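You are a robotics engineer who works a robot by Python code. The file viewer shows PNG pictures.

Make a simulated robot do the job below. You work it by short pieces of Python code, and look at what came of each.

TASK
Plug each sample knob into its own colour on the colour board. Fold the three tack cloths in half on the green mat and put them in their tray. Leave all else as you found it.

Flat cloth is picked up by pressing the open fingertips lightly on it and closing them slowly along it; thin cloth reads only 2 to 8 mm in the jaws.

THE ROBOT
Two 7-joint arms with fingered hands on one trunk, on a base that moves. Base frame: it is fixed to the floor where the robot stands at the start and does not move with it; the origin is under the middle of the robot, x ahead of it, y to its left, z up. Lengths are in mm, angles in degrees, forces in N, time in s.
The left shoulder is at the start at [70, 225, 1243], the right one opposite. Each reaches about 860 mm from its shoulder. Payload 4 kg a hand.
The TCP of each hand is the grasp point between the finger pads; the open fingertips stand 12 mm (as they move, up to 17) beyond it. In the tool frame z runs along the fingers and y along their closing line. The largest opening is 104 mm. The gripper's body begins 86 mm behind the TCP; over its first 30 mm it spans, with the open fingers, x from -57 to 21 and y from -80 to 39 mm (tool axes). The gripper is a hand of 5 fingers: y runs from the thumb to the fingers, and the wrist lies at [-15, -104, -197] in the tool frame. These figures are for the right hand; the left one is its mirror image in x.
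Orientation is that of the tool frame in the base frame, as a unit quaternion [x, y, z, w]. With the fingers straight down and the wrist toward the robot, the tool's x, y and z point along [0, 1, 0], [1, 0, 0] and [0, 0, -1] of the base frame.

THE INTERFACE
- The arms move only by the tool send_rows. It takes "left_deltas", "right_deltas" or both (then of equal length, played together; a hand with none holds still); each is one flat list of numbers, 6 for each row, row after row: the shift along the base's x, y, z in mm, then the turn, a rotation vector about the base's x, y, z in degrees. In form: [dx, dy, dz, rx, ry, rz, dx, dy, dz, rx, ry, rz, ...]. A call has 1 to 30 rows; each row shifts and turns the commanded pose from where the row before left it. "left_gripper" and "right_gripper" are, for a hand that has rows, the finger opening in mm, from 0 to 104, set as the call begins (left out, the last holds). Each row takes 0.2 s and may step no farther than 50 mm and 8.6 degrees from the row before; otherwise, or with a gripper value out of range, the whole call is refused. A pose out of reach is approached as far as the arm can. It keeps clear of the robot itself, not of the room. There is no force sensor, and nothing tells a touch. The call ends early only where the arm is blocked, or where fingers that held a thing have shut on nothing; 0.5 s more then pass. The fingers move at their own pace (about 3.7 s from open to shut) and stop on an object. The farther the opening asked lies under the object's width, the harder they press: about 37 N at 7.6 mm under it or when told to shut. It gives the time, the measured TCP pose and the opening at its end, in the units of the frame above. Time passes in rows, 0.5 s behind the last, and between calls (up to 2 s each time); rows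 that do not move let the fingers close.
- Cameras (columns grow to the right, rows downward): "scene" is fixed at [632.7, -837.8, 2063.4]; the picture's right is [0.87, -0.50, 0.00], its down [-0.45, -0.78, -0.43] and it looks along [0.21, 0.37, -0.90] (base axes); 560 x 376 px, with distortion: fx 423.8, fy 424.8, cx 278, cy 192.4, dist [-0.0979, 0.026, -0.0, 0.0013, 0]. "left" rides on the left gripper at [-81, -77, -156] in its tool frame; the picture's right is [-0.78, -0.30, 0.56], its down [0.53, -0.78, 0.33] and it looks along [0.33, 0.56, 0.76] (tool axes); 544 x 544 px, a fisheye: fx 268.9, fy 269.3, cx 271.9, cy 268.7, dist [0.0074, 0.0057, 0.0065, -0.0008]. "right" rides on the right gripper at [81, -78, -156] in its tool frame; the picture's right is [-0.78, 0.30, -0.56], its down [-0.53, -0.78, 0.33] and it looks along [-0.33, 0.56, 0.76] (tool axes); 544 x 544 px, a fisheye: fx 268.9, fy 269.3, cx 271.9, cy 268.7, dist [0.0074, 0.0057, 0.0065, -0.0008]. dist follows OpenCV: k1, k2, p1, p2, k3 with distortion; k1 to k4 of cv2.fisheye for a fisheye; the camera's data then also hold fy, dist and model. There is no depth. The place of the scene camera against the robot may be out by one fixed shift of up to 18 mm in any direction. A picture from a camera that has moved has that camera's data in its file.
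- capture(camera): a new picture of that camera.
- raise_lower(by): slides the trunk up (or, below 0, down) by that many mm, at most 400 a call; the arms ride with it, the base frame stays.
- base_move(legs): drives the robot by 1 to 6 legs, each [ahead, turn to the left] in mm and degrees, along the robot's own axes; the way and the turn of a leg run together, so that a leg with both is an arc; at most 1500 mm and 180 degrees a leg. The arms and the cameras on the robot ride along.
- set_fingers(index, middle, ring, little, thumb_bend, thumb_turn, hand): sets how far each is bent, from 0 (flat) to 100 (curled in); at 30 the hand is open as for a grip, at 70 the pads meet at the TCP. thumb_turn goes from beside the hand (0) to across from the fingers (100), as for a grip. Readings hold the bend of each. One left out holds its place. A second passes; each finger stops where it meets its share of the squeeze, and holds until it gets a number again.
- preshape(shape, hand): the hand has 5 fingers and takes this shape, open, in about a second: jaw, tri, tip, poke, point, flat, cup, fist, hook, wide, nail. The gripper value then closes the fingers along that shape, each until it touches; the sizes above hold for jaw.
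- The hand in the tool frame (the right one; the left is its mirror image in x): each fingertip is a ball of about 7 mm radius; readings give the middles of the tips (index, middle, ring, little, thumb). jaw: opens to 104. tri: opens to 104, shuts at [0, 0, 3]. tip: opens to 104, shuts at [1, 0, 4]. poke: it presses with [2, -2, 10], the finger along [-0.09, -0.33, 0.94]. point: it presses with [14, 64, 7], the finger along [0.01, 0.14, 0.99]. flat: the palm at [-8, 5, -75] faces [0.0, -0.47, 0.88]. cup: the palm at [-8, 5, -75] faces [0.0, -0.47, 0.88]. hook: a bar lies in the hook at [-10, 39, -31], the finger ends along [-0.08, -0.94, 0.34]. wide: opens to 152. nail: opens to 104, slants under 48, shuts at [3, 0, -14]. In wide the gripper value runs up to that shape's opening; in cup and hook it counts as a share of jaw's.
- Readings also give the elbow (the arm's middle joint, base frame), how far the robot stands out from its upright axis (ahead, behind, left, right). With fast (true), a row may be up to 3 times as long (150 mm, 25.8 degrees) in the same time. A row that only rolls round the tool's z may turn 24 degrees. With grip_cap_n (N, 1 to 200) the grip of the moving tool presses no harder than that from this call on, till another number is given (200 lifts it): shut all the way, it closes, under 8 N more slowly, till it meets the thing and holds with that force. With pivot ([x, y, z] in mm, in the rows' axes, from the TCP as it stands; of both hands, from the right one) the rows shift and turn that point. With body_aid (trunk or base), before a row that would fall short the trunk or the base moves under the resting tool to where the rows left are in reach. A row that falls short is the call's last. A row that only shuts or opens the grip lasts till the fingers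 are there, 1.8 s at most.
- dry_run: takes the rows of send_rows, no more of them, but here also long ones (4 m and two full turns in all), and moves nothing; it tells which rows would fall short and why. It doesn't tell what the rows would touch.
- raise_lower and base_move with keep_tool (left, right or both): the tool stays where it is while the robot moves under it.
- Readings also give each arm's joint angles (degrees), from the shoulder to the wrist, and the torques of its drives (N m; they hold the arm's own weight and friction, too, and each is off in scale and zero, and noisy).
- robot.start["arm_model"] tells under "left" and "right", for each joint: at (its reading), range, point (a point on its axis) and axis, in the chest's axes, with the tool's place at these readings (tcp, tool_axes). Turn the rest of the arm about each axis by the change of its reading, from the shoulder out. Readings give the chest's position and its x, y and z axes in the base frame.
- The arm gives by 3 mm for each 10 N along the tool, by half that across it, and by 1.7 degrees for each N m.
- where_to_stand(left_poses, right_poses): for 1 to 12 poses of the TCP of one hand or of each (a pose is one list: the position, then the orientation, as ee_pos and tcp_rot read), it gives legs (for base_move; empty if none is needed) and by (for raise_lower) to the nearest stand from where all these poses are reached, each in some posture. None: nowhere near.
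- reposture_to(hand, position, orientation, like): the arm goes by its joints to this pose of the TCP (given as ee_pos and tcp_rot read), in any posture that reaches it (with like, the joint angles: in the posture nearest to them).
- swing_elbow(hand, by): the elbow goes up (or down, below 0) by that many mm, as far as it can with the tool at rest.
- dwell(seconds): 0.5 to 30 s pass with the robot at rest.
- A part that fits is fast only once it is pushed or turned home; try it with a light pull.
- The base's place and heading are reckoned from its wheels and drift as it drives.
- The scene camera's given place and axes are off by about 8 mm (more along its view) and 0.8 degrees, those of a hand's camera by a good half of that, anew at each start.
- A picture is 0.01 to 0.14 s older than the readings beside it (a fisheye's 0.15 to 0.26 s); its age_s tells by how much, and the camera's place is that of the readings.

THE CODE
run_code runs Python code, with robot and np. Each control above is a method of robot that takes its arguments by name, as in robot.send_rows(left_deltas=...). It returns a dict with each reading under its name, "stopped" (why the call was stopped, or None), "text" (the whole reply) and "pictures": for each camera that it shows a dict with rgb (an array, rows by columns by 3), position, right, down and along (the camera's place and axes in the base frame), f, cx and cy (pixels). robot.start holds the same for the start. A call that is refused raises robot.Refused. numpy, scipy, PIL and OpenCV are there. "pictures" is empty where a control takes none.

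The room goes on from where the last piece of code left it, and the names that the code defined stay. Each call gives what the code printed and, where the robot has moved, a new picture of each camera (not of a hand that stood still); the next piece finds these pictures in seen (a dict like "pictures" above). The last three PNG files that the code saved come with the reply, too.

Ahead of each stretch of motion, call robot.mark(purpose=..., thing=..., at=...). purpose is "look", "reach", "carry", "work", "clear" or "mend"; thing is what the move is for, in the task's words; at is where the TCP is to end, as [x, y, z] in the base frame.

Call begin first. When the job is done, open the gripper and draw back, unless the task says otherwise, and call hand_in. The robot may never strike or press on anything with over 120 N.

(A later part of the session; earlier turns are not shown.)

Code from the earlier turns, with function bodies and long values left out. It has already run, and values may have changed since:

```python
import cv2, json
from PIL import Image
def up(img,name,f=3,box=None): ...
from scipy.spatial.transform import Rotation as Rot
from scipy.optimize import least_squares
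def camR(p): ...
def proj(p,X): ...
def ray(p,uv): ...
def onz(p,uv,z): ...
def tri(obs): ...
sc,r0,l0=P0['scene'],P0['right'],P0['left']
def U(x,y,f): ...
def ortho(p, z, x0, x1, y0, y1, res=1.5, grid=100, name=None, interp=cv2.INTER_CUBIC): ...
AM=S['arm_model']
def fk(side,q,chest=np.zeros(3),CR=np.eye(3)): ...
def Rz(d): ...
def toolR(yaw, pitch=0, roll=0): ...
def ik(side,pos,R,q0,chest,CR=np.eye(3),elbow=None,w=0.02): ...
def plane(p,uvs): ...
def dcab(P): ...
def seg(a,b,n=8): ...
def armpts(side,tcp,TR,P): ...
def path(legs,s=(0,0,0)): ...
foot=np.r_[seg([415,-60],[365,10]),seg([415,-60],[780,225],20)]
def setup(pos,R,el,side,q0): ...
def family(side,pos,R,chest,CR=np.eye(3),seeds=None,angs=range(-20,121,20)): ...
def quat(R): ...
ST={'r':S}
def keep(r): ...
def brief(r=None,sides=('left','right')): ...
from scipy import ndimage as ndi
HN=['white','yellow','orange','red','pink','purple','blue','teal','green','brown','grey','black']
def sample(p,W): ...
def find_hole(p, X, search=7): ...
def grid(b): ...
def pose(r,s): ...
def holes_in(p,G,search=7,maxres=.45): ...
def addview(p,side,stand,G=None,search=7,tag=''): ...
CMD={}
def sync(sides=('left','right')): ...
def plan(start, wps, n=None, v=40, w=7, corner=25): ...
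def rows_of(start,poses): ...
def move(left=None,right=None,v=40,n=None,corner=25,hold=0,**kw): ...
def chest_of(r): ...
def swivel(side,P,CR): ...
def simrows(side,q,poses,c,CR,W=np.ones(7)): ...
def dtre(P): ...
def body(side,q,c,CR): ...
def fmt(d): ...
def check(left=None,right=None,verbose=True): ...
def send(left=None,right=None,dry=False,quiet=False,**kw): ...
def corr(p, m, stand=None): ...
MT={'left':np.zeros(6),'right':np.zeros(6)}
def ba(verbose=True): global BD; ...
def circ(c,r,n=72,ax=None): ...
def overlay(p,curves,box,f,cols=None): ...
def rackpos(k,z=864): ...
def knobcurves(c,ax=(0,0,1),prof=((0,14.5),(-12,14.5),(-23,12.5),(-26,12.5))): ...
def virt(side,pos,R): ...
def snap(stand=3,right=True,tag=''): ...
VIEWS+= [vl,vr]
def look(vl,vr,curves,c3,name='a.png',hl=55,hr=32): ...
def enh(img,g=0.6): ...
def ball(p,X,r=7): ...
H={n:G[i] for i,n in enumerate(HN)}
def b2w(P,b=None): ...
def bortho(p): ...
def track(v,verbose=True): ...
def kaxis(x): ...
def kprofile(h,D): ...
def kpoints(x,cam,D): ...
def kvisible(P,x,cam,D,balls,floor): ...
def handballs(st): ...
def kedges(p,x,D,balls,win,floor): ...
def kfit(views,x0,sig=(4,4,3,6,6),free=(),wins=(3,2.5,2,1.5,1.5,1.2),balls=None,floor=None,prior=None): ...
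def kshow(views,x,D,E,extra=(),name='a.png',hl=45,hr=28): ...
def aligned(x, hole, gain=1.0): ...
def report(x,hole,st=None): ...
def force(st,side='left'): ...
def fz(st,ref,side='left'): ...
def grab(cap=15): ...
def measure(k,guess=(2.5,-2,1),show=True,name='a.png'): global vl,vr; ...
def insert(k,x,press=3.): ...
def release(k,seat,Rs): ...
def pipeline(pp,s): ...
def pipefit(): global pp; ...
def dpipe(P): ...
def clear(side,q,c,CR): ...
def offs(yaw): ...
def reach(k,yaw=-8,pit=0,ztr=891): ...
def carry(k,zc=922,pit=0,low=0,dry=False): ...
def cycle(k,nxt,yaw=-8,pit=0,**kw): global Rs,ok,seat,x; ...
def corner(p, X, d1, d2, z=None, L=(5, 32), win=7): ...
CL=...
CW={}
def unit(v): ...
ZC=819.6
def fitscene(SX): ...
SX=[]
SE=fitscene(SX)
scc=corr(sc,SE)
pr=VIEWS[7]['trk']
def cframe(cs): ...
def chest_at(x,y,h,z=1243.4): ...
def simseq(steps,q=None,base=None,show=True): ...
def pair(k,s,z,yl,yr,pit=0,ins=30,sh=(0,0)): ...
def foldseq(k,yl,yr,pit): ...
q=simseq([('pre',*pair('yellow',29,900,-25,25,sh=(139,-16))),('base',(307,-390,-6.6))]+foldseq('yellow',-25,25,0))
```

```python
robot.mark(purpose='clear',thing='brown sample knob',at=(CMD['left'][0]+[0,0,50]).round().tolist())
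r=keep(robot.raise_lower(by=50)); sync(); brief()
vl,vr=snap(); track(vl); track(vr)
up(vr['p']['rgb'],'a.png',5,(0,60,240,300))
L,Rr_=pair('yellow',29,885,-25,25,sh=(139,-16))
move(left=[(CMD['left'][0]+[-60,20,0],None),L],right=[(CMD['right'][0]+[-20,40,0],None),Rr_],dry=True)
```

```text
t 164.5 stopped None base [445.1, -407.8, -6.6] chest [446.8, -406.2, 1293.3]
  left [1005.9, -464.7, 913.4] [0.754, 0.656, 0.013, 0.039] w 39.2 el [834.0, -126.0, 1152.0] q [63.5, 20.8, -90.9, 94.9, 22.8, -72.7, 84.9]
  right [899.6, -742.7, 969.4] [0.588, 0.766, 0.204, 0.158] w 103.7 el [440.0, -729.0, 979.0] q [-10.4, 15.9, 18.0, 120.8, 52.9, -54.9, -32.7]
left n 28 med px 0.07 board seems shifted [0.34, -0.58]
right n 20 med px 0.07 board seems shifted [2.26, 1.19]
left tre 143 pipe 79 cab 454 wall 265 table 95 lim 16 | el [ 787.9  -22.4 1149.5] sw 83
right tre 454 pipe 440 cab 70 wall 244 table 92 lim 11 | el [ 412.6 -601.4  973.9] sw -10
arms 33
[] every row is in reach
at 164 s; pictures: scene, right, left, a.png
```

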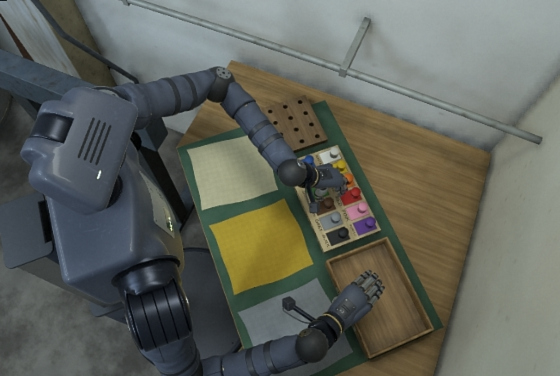

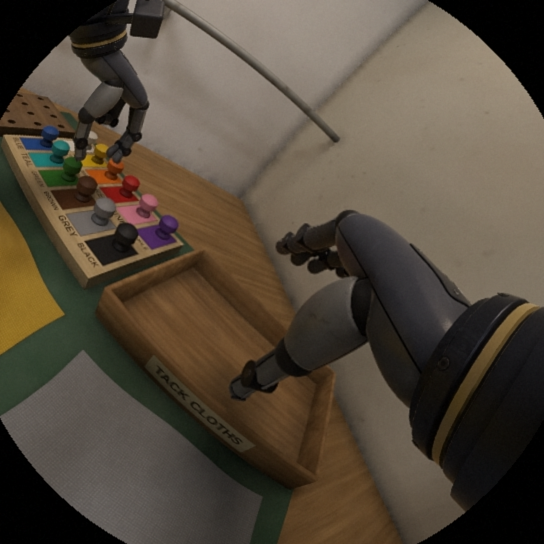

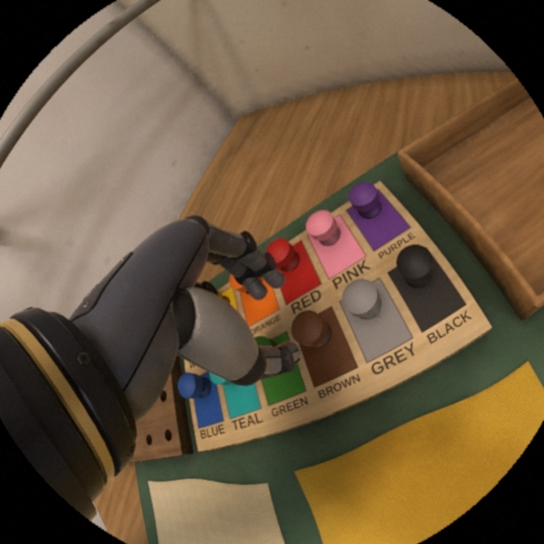

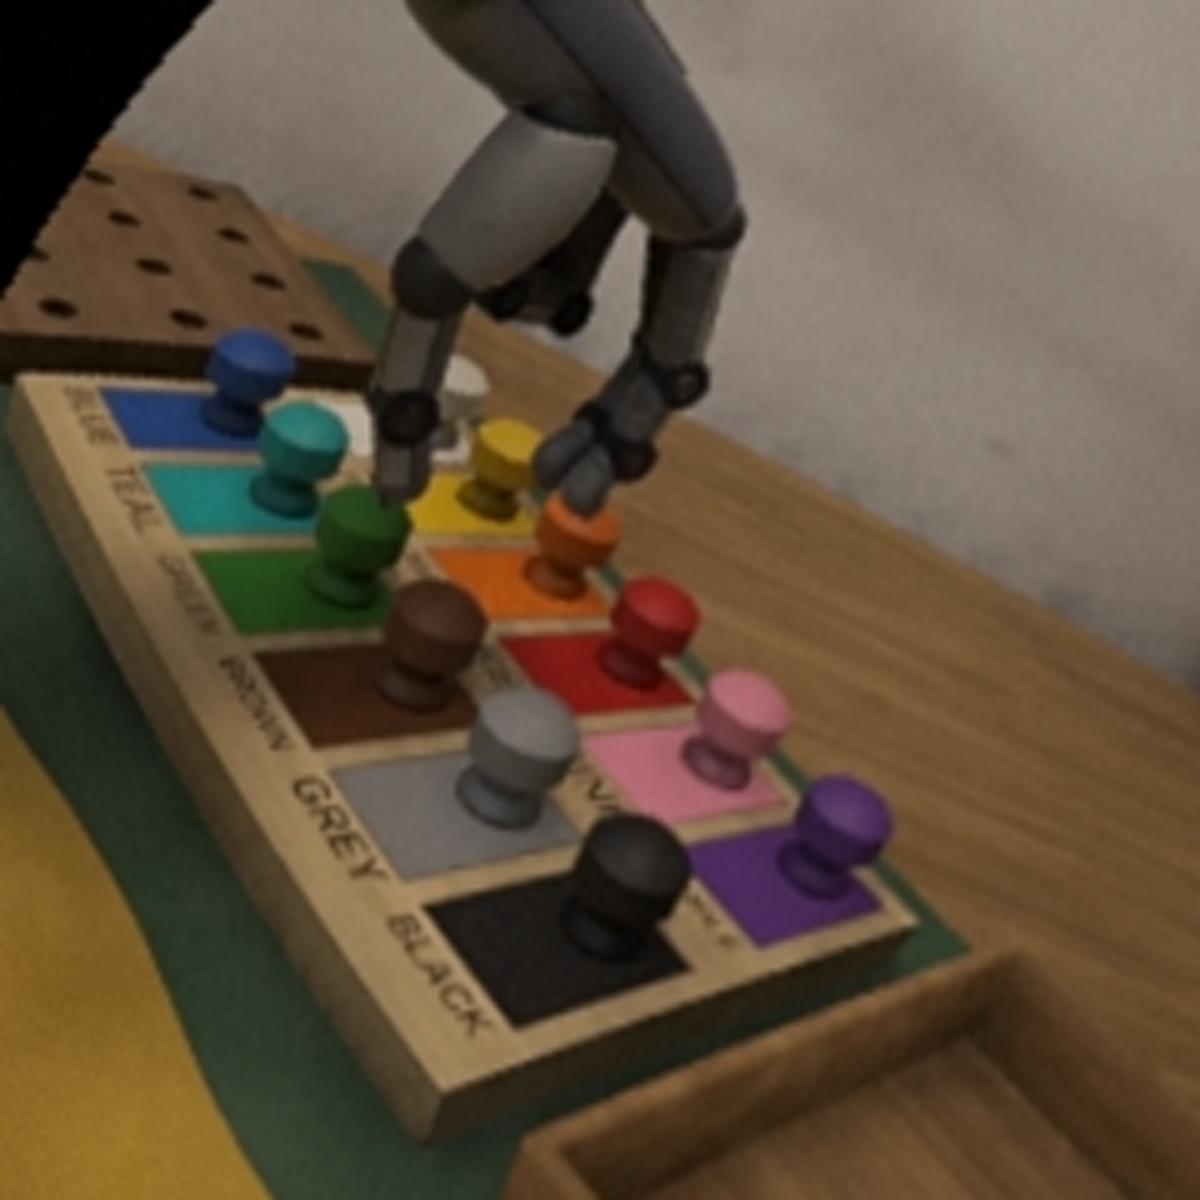

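```python
L0,R0_=pair('yellow',29,830,-25,25)
robot.mark(purpose='reach',thing='yellow tack cloth',at=L0[0].round().tolist())
keep(robot.preshape(shape='jaw',hand='left'))
r=move(left=[(CMD['left'][0]+[-60,20,0],None),L],right=[(CMD['right'][0]+[-20,40,0],None),Rr_],lg=40,rg=40,grip_cap_n=200); brief()
q={s:np.array(r[s+'_joint angles']) for s in('left','right')}
simseq([('base',(307,-390,-6.6,1293))]);
```

```text
left tre 143 pipe 79 cab 454 wall 265 table 95 lim 16 | el [ 787.4  -22.3 1149.3] sw 83
right tre 454 pipe 440 cab 70 wall 244 table 92 lim 11 | el [ 412.6 -601.6  973.8] sw -10
arms 33
t 167.8 stopped None base [445.1, -407.8, -6.6] chest [446.5, -406.2, 1293.4]
  left [820.1, -390.1, 885.8] [0.877, 0.481, 0.0, 0.0] w 39.6 el [786.0, -21.0, 1148.0] q [57.8, 40.0, -103.6, 128.0, 11.9, -69.7, 78.8]
  right [798.3, -559.1, 886.1] [0.592, 0.806, 0.002, 0.0] w 40.0 el [425.0, -692.0, 974.0] q [-13.6, 11.9, -19.3, 131.3, 6.7, -77.0, 0.5]
base (307, -390, -6.6, 1293) l: tre 104 cab 436 r: tre 434 cab 117 foot 61
at 168 s; pictures: scene, right, left
```

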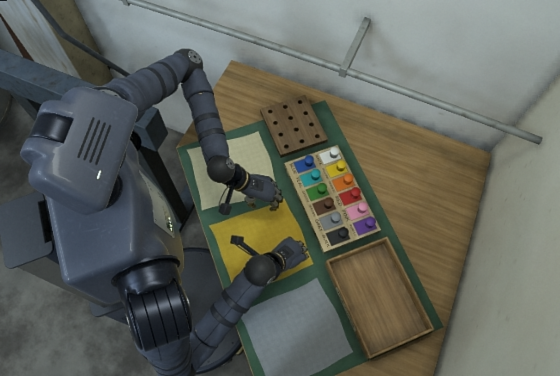

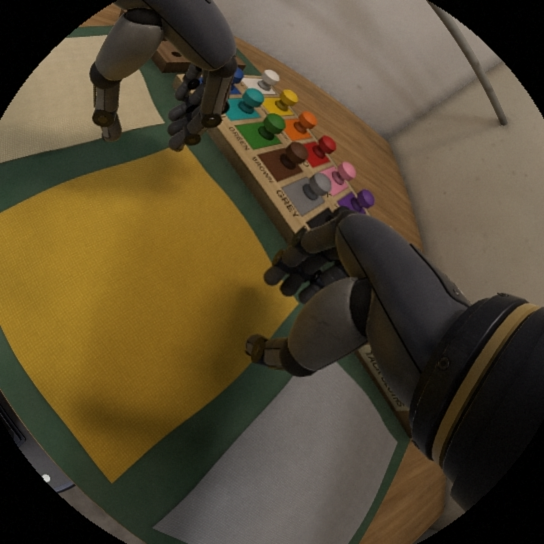

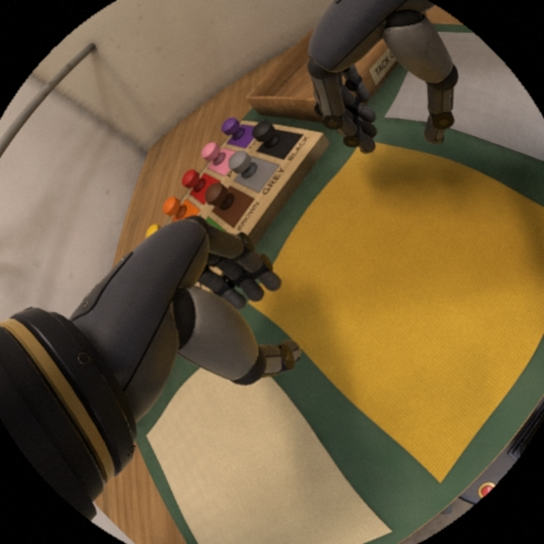

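```python
r=keep(robot.base_move(legs=[[-140,0]])); sync(); brief(); print(r['left_fingertips'],r['right_fingertips'])
def pics():
    o={s:corr(robot.capture(camera=s)['pictures'][s],MT[s]) for s in('left','right')}
    o['scene']=corr(robot.capture(camera='scene')['pictures']['scene'],SE); return o
PC=pics()
for s in('left','right'):
    for k in CW:
        cs=CW[k]
        for i in range(4):
            uv=corner(PC[s],cs[i],unit(cs[(i+1)%4,:2]-cs[i,:2]),unit(cs[i-1,:2]-cs[i,:2]),win=8)
            if uv is not None: print(s,k,i,onz(PC[s],uv,ZC)[0]-cs[i])
```

```text
t 169.3 stopped None base [308.0, -391.4, -7.0] chest [311.5, -390.8, 1293.3]
  left [684.1, -375.3, 884.4] [0.877, 0.481, -0.001, 0.0] w 39.6 el [648.0, -6.0, 1148.0] q [57.7, 40.0, -103.6, 128.0, 11.9, -69.8, 78.9]
  right [662.3, -544.4, 884.9] [0.593, 0.805, 0.001, 0.0] w 40.0 el [286.0, -676.0, 974.0] q [-13.6, 11.9, -19.3, 131.2, 6.8, -76.9, 0.5]
[[-6.3, 27.9, 4.2], [10.8, 26.9, 3.7], [27.1, 27.9, -0.2], [43.7, 30.2, -12.1], [0.5, -27.8, 4.0]] [[5.7, 27.3, 4.4], [-11.5, 26.6, 3.5], [-25.8, 28.0, -0.3], [-42.5, 30.7, -11.6], [0.0, -27.6, 3.7]]
left cream 1 [ 5.9 -3.3 -0. ]
left yellow 2 [3.4 0.6 0.5]
right yellow 0 [ 5.2 -2.8  0.6]
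right yellow 3 [ 1.  -3.5 -0.2]
right grey 0 [ 6.  -1.4  0. ]
right grey 1 [6.3 0.1 0. ]
at 169 s; pictures: scene, right, left
```

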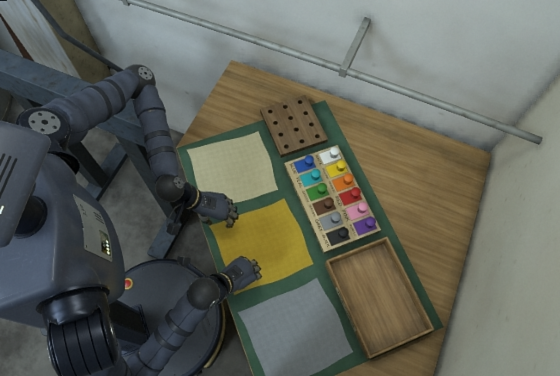

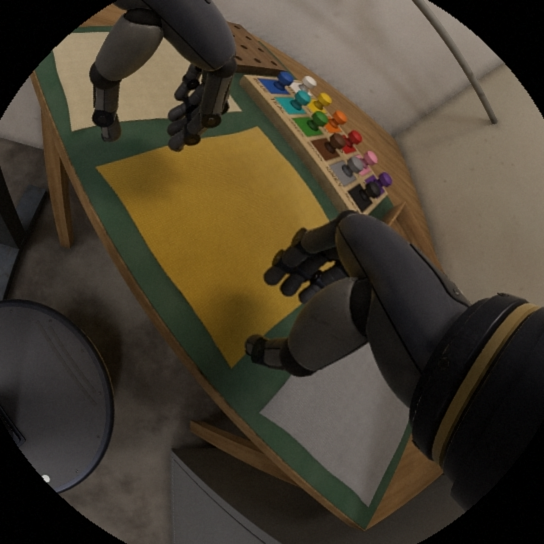

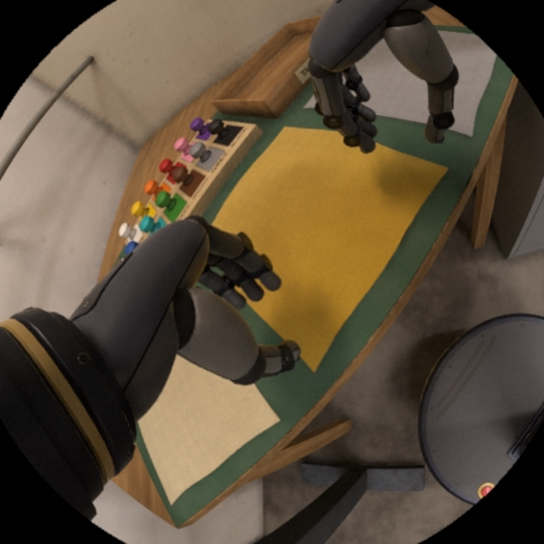

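```python
OD=np.zeros(3); O0=np.array([450,-400,0.])
def tomap(P): return O0+(np.array(P,float)-O0)@Rz(OD[2]).T+[OD[0],OD[1],0]
def keep(r):
    if 'left_ee_pos' not in r: return r
    ST['raw']=r; r=dict(r); Z=Rz(OD[2])
    for s in('left','right'):
        r[s+'_ee_pos']=tomap(r[s+'_ee_pos']).round(1).tolist(); r[s+'_elbow']=tomap(r[s+'_elbow']).round().tolist()
        r[s+'_tcp_rot']=quat(Z@Rot.from_quat(r[s+'_tcp_rot']).as_matrix()).round(4).tolist()
    r['chest position']=tomap(r['chest position']).round(1).tolist(); r['chest axes']=(np.array(r['chest axes'])@Z.T).tolist()
    ST['r']=r; return r
def rows_of(start,poses):
    o=[];p,R=start; Zt=Rz(-OD[2])
    for p2,R2 in poses:
        o+=list(Zt@(p2-p))+list(Zt@np.degrees(Rot.from_matrix(R2@R.T).as_rotvec())); p,R=p2,R2
    return [float(round(x,3)) for x in o]
def pics():
    o={s:corr(robot.capture(camera=s)['pictures'][s],MT[s],OD) for s in('left','right')}
    o['scene']=corr(robot.capture(camera='scene')['pictures']['scene'],SE); return o
def register(ks,win=8):
    global OD
    raw={s:robot.capture(camera=s)['pictures'][s] for s in('left','right')}; ob=[]
    for it in range(2):
        ob=[]
        for s in raw:
            p=corr(raw[s],MT[s],OD)
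            for k in ks:
                cs=CW[k]
                for i in range(4):
                    uv=corner(p,cs[i],unit(cs[(i+1)%4,:2]-cs[i,:2]),unit(cs[i-1,:2]-cs[i,:2]),win=win if it==0 else 4)
                    if uv is not None: ob.append((s,cs[i],uv))
        f=lambda e:np.concatenate([(proj(corr(raw[s],MT[s],e),X)[0]-uv)/.7 for s,X,uv in ob]+[(e-OD)/[8,8,.8]])
        s_=least_squares(f,OD,loss='soft_l1'); OD=s_.x
    print('OD',OD.round(2).tolist(),len(ob),(s_.fun[:-3]*.7).round(1)); keep(ST['raw']); sync()
keep(robot.dwell(seconds=.5)); register(['cream','yellow','grey']); brief()
```

```text
OD [-3.05, 1.72, -0.06] 8 [-0.7  0.2 -0.3  0.6  0.9  0.1  0.6  0.1  0.4  0.2  0.4 -0.6  0.2  0.1  0.6 -0.3]
t 169.8 stopped None base [307.8, -391.4, -7.0] chest [306.0, -388.6, 1293.4]
  left [679.3, -373.6, 885.3] [0.8774, 0.4797, 0.0, 0.0] w 39.6 el [644.0, -4.0, 1148.0] q [57.7, 40.0, -103.6, 128.0, 11.9, -69.7, 78.9]
  right [657.2, -542.6, 885.6] [0.5935, 0.8048, 0.002, 0.0] w 40.0 el [283.0, -674.0, 974.0] q [-13.6, 11.9, -19.3, 131.2, 6.8, -76.9, 0.5]
at 170 s; pictures: scene
```

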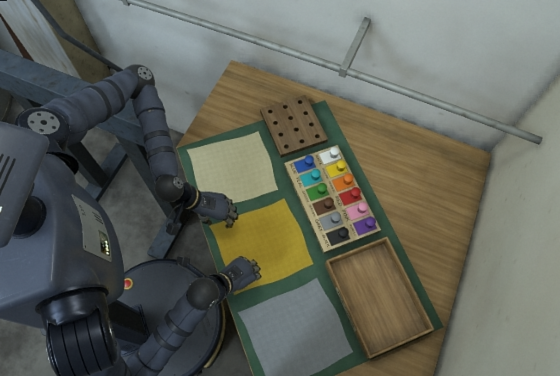

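```python
def both(seq,**kw): return send(left=[a for a,b in seq],right=[b for a,b in seq],**kw)
def defl(ref=None):
    for s in('left','right'):
        t,R=pose(ST['r'],s); print(' ',s,'tcp',t,'defl',(t-CMD[s][0]).round(1),'w',ST['r'][s+'_gripper_width'],'F',fz(ST['r'],ref,s).round() if ref else '',[ST['r'][s+'_fingertips'][i] for i in(0,1,2,4)])
def zoom(name='a.png',h=70,f=5):
    global PC
    PC=pics(); rows=[]
    for cam in('left','right'):
        ims=[]
        for s in('left','right'):
            uv=proj(PC[cam],pose(ST['r'],s)[0]-[0,0,5])[0].round().astype(int); x0=int(np.clip(uv[0]-h,0,544-2*h)); y0=int(np.clip(uv[1]-h,0,544-2*h))
            ims.append(cv2.resize(enh(PC[cam]['rgb'][y0:y0+2*h,x0:x0+2*h],.75),None,fx=f,fy=f,interpolation=cv2.INTER_CUBIC))
        rows.append(np.hstack(ims))
    Image.fromarray(np.vstack(rows)).save(name)
ref=ST['r']
r=both([pair('yellow',29,z,-25,25) for z in(872,852,839,833,829)]); defl(ref); zoom()
```

```text
left tre 76 pipe 184 cab 434 wall 370 table 39 lim 18 | el [ 635.4  -12.6 1122.9] sw 82
right tre 429 pipe 537 cab 187 wall 520 table 39 lim 15 | el [ 270.6 -676.1  977. ] sw 9
arms 33
  left tcp [ 679.7 -375.   832.8] defl [-1.5 -0.6  3.8] w 40.0 F [-1.  3. 10.] [[-6.3, 27.9, 4.2], [10.8, 26.9, 3.7], [27.1, 27.9, -0.2], [0.8, -28.7, 3.0]]
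  right tcp [ 658.6 -542.8  832.8] defl [-1.   0.2  3.8] w 40.3 F [-2. -1.  8.] [[5.7, 27.3, 4.4], [-11.5, 26.6, 3.5], [-25.8, 28.0, -0.3], [-0.9, -27.9, 2.9]]
at 171 s; pictures: scene, right, left, a.png
```

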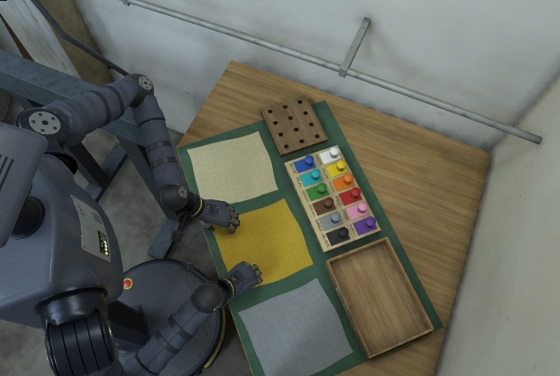

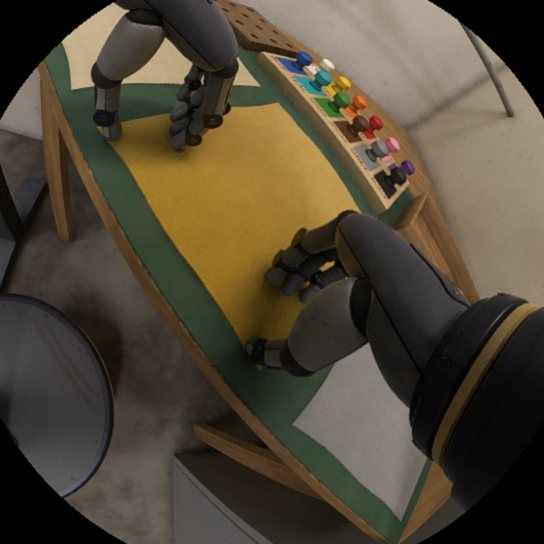

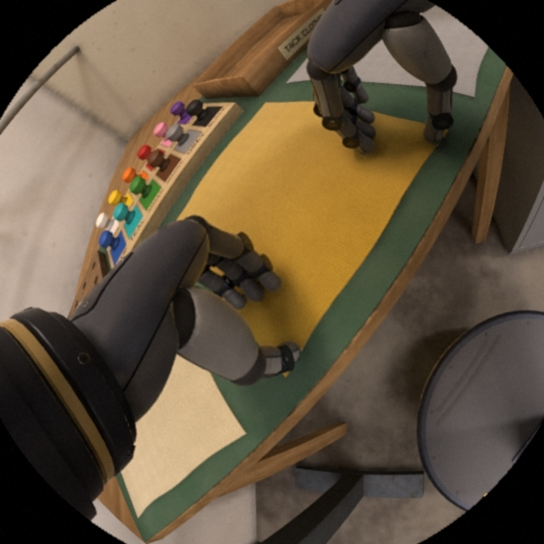

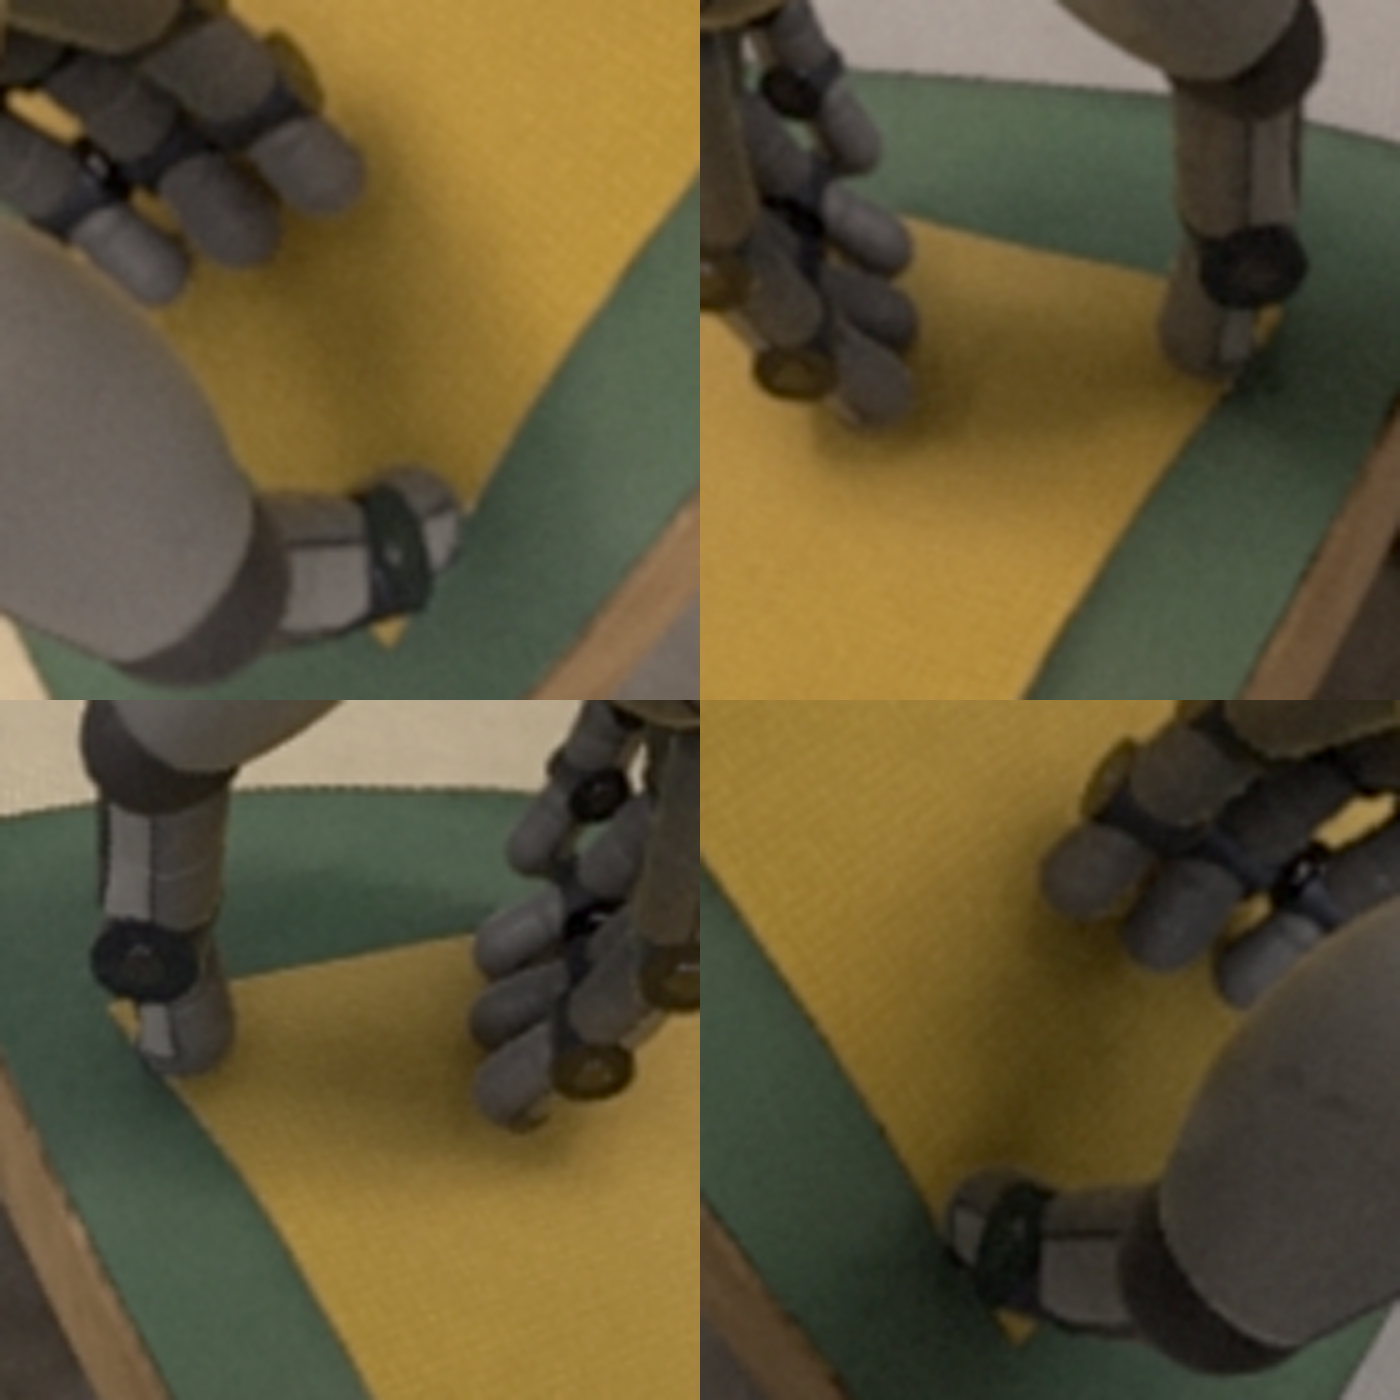

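```python
def pair(k,s,z,yl,yr,pit=0,ins=30,sh=(0,0),hp=-3):
    cs=CW[k][:,:2]; u,l,h=cframe(cs)
    def Rr(y): return Rot.from_rotvec(np.r_[l,0]*np.radians(-pit)).as_matrix()@toolR(h+y,hp)
    return (np.r_[cs[0]+u*s-l*ins+sh,z],Rr(yl)),(np.r_[cs[1]+u*s+l*ins+sh,z],Rr(yr))
g=pair('yellow',29,829,-25,25)
r=both([g],quiet=True); defl(ref)
r=both([g]*5,lg=0,rg=0,quiet=True); defl(ref)
r=both([g],lg=0,rg=0,quiet=True); defl(ref); zoom()
```

```text
left tcp [ 680.8 -375.4  833.3] defl [-0.4 -1.   4.3] w 40.3 F [ 1. -0. 10.] [[-6.1, 26.0, 4.1], [10.5, 26.6, 3.9], [27.1, 27.9, -0.2], [0.2, -27.4, 4.3]]
  right tcp [ 660.4 -542.3  833.4] defl [0.8 0.7 4.4] w 41.0 F [ 0. -0.  8.] [[5.6, 25.7, 4.5], [-10.8, 25.9, 3.0], [-25.8, 28.0, -0.3], [0.1, -27.5, 3.5]]
STOPPED stopped in row 2 (right hand): the held thing left the tool; the commanded pose is now the measured one
  left tcp [ 682.6 -376.7  833.3] defl [0. 0. 0.] w 0.0 F [-1.  1. -0.] [[-6.8, 16.3, 2.7], [10.4, -4.2, -1.6], [28.4, 10.4, 0.1], [0.1, 23.4, -7.7]]
  right tcp [ 660.6 -541.9  833.5] defl [0. 0. 0.] w 0.0 F [ 0.  1. -1.] [[5.0, 19.1, 4.0], [-10.1, -4.9, 0.3], [-27.8, 6.0, 0.5], [1.6, 14.0, -1.8]]
  left tcp [ 683.1 -374.9  832.4] defl [ 1.9 -0.5  3.4] w 0.0 F [ 2. -1.  5.] [[-7.5, 14.1, 3.4], [11.3, -4.9, -1.2], [28.3, 8.7, 0.6], [-0.7, 20.9, -8.1]]
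  right tcp [ 661.7 -543.3  832.9] defl [ 2.1 -0.3  3.9] w 0.0 F [-1. -4. 10.] [[8.8, 18.3, 2.6], [-9.9, -7.9, -2.2], [-27.8, 6.0, 0.5], [2.1, 19.1, -5.0]]
at 176 s; pictures: scene, right, left, a.png
```

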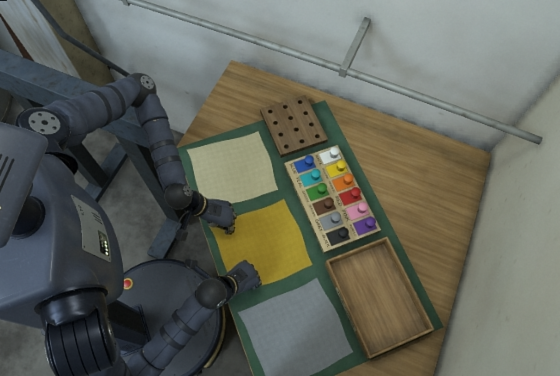

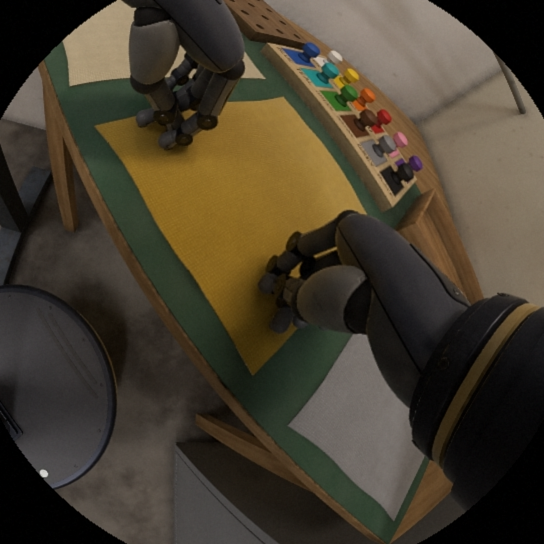

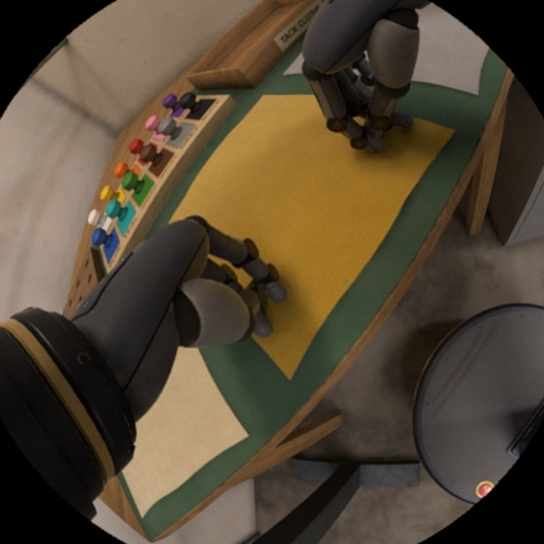

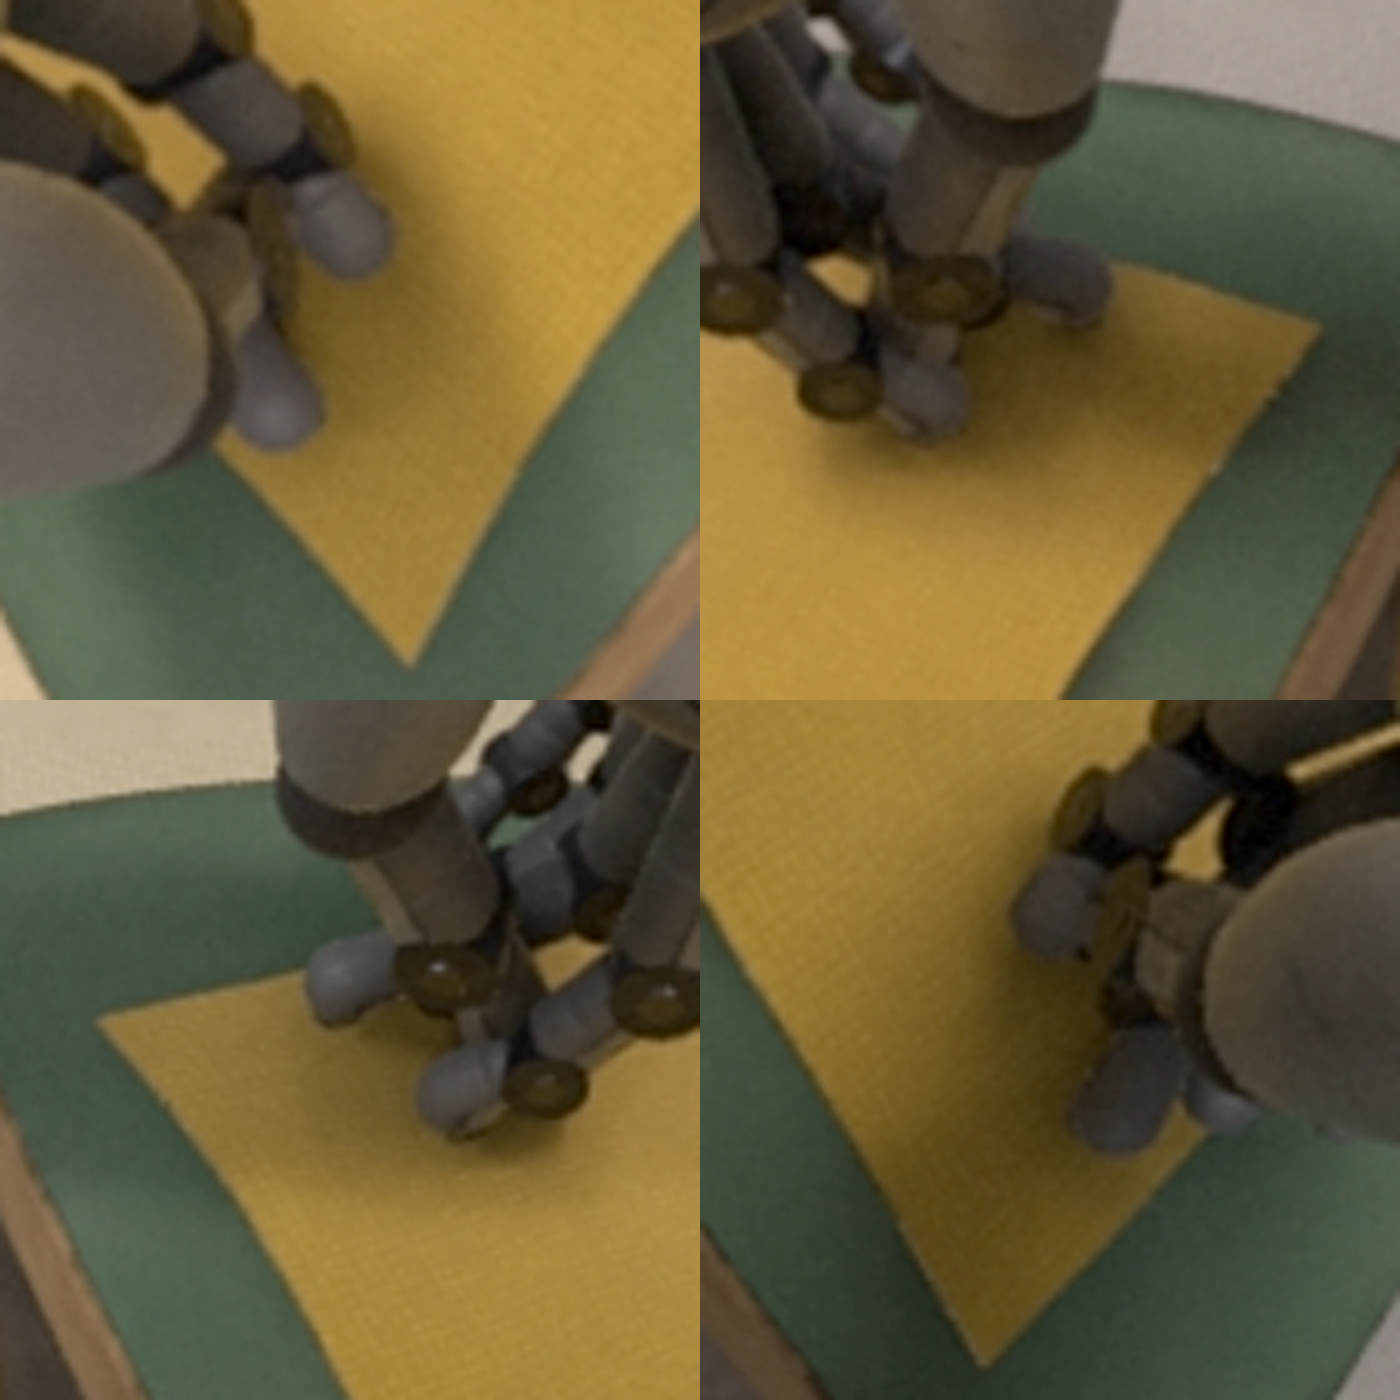

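```python
def orth3(z,x0,x1,y0,y1,res=.6,curves=(),name='a.png',cams=('left','right','scene')):
    ims=[]
    for s in cams:
        im=ortho(PC[s],z,x0,x1,y0,y1,res,50)
        for cu in curves: cv2.polylines(im,[np.round(np.c_[(y1-cu[:,1])/res,(x1-cu[:,0])/res]*16).astype(np.int32)],True,(255,0,255),1,cv2.LINE_AA,4)
        ims.append(im)
    Image.fromarray(np.hstack(ims)).save(name)
orth3(ZC,590,950,-630,-310,curves=[CW['yellow']])
print(ST['raw']['text'])
```

```text
t: 176.0
left_ee_pos: [686.1, -376.4, 832.4]
left_tcp_rot: [0.876, 0.482, -0.012, -0.019]
left_gripper_width: 0.0
left_shape: jaw
left_bend: [65.0, 74.0, 69.0, 69.0, 71.0, 100.0]
left_fingertips: [[-7.5, 14.1, 3.4], [11.3, -4.9, -1.2], [28.3, 8.7, 0.6], [43.3, 11.4, -11.7], [-0.7, 20.9, -8.1]]
left_joint angles: [54.1, 37.4, -105.0, 118.6, 10.7, -63.7, 78.8]
left_joint torques: [10.82, 1.7, 2.36, 2.34, 0.05, -0.05, -0.54]
left_elbow: [643.0, -17.0, 1129.0]
right_ee_pos: [664.9, -544.8, 832.9]
right_tcp_rot: [0.59, 0.807, -0.019, -0.013]
right_gripper_width: 0.0
right_shape: jaw
right_bend: [63.0, 75.0, 70.0, 70.0, 70.0, 100.0]
right_fingertips: [[8.8, 18.3, 2.6], [-9.9, -7.9, -2.2], [-27.8, 6.0, 0.5], [-43.7, 8.4, -11.8], [2.1, 19.1, -5.0]]
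right_joint angles: [-13.3, 11.8, -20.1, 121.7, 6.6, -70.6, -0.4]
right_joint torques: [0.46, 0.72, -0.65, 3.72, 0.56, -1.15, -0.21]
right_elbow: [287.0, -676.0, 974.0]
left joints allow a turn about the tool's z of: [60.0, -100.0]
right joints allow a turn about the tool's z of: [30.0, -240.0]
trunk travel left (down, up): [-789.0, 151.0]
robot x, y, heading: [307.8, -391.4, -7.0]
stands out: [430.0, 270.0, 480.0, 350.0]
chest position: [307.0, -390.5, 1293.7]
chest axes: [[0.993, -0.1183, 0.0005], [0.1183, 0.993, 0.0002], [-0.0005, -0.0001, 1.0]]
at 176 s; pictures: a.png
```

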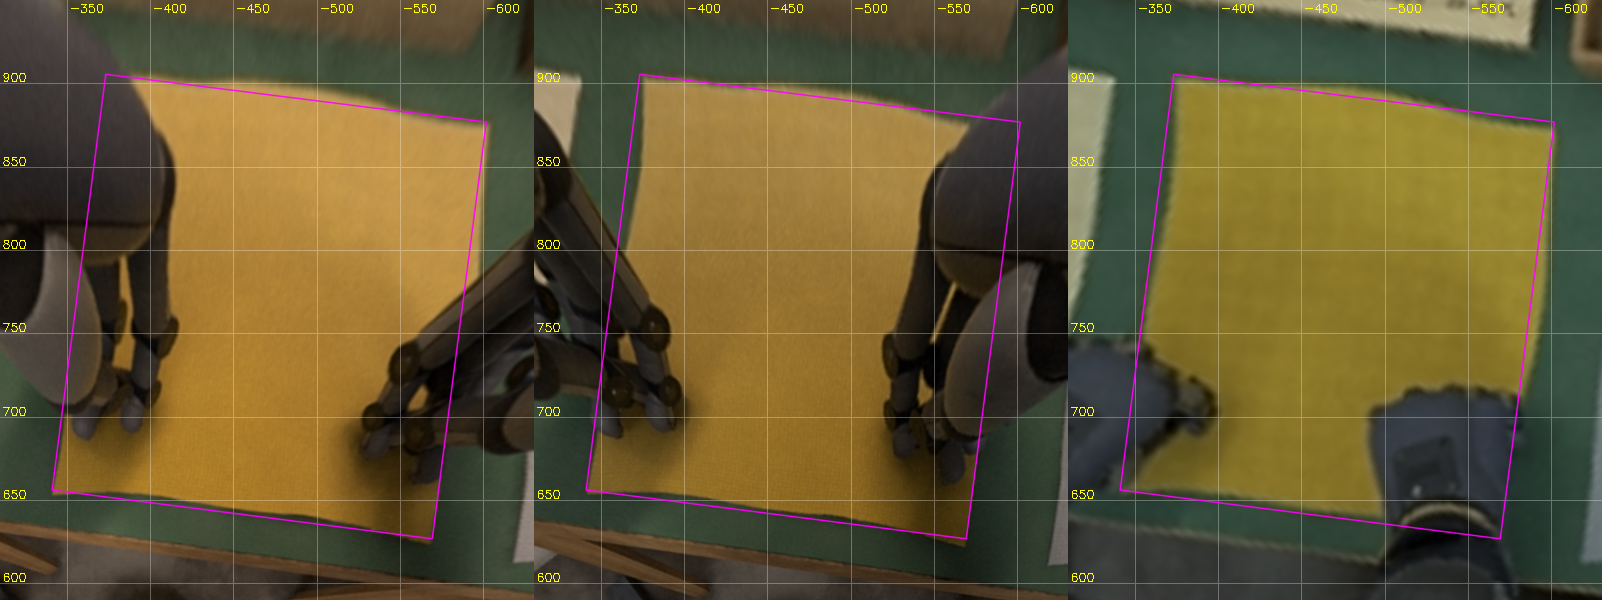

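```python
def edgeprof(p,a,b,z=ZC):
    a=np.r_[a[:2],z];b=np.r_[b[:2],z]; Ln=np.linalg.norm(b-a); d=(b-a)/Ln; n=np.array([-d[1],d[0],0]); ts=np.arange(3,Ln-3,1.); s=np.arange(-12,12.01,.2)
    W=a+ts[:,None,None]*d+s[None,:,None]*n; v=sample(p,W.reshape(-1,3))[0].reshape(len(ts),len(s),3)
    g=np.abs(ndi.gaussian_filter1d(v[...,0],3,axis=1,order=1,mode='nearest')); g=np.maximum(g-.4*g.max(1,keepdims=True),0)
    return ts,ndi.gaussian_filter1d((g*s).sum(1)/g.sum(1),1.5)
im=np.full((900,1250,3),255,np.uint8); cs=CW['yellow']
for j,(p,a,b) in enumerate(((PC['left'],cs[0],cs[1]),(PC['right'],cs[0],cs[1]),(VIEWS[1]['cal'],cs[0],cs[1]),(VIEWS[1]['cal'],cs[0],cs[3]),(VIEWS[0]['cal'],CW['cream'][1],CW['cream'][2]),(VIEWS[6]['cal'],CW['cream'][3],CW['cream'][2]))):
    ts,e=edgeprof(p,a,b); cv2.polylines(im,[np.c_[ts*5,75+150*j-(e-e.mean())*16].astype(np.int32)],False,(0,0,0),1,cv2.LINE_AA)
for t in range(0,250,10): cv2.line(im,(t*5,0),(t*5,8 if t%50 else 900),(200,200,255),1)
Image.fromarray(im).save('a.png')
```

```text
at 176 s; pictures: a.png
```

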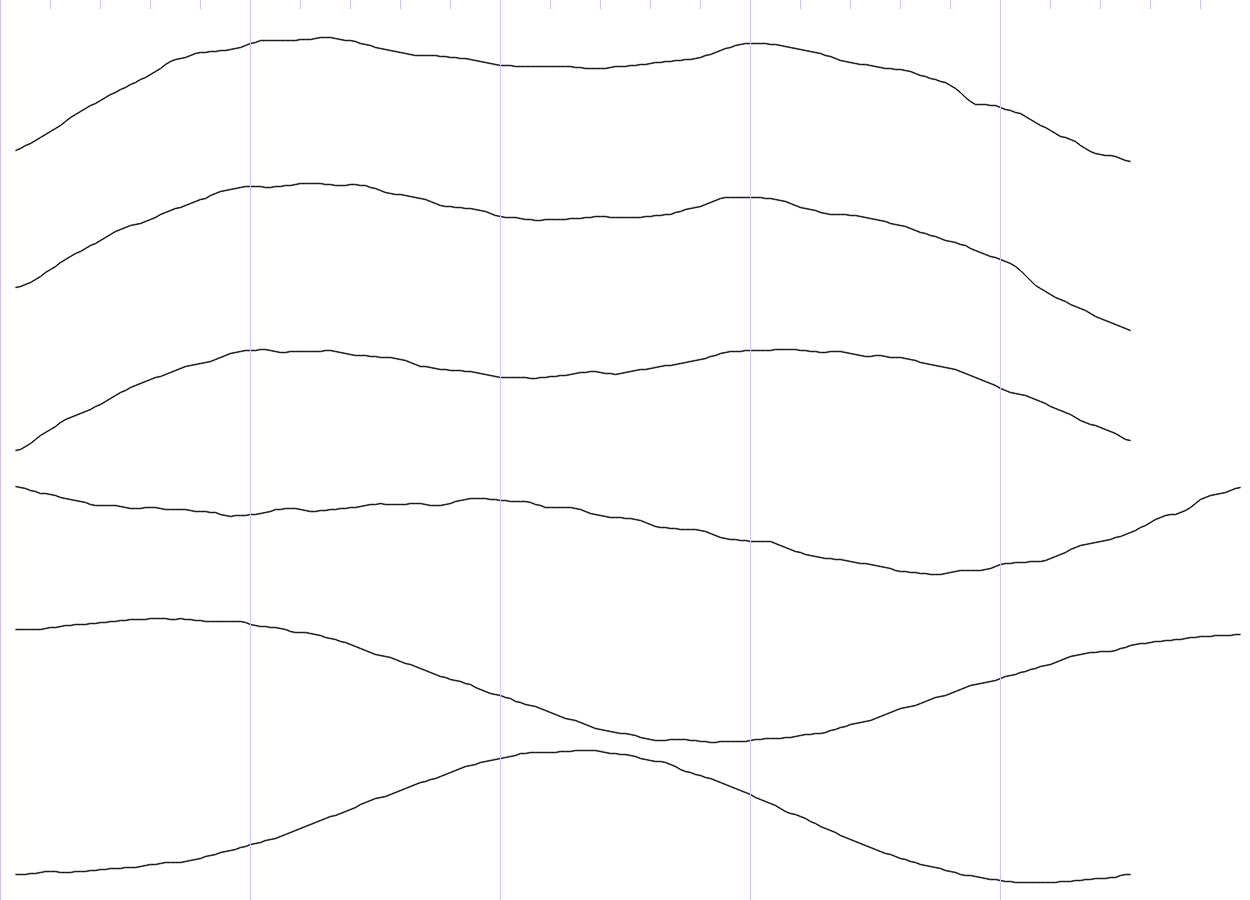

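```python
up(enh(VIEWS[4]['cal']['rgb']),'a.png',5,(200,330,480,544))
up(enh(VIEWS[3]['cal']['rgb']),'b.png',8,(130,180,300,340))
MC=[(677,-37),(566,-866),(1105,-945),(1222,-108)]
for i in(0,1):
    cs=np.array(MC,float); ob=[]
    for p in [v.get('trk',v['cal']) for v in VIEWS]+[PC['left'],PC['right'],scc]:
        uv=corner(p,np.r_[cs[i],818],unit(cs[(i+1)%4]-cs[i]),unit(cs[i-1]-cs[i]),win=5)
        if uv is not None: ob.append((p,uv))
    print(len(ob),tri(ob) if len(ob)>1 else '')
```

```text
0 
0
at 176 s; pictures: a.png, b.png
```

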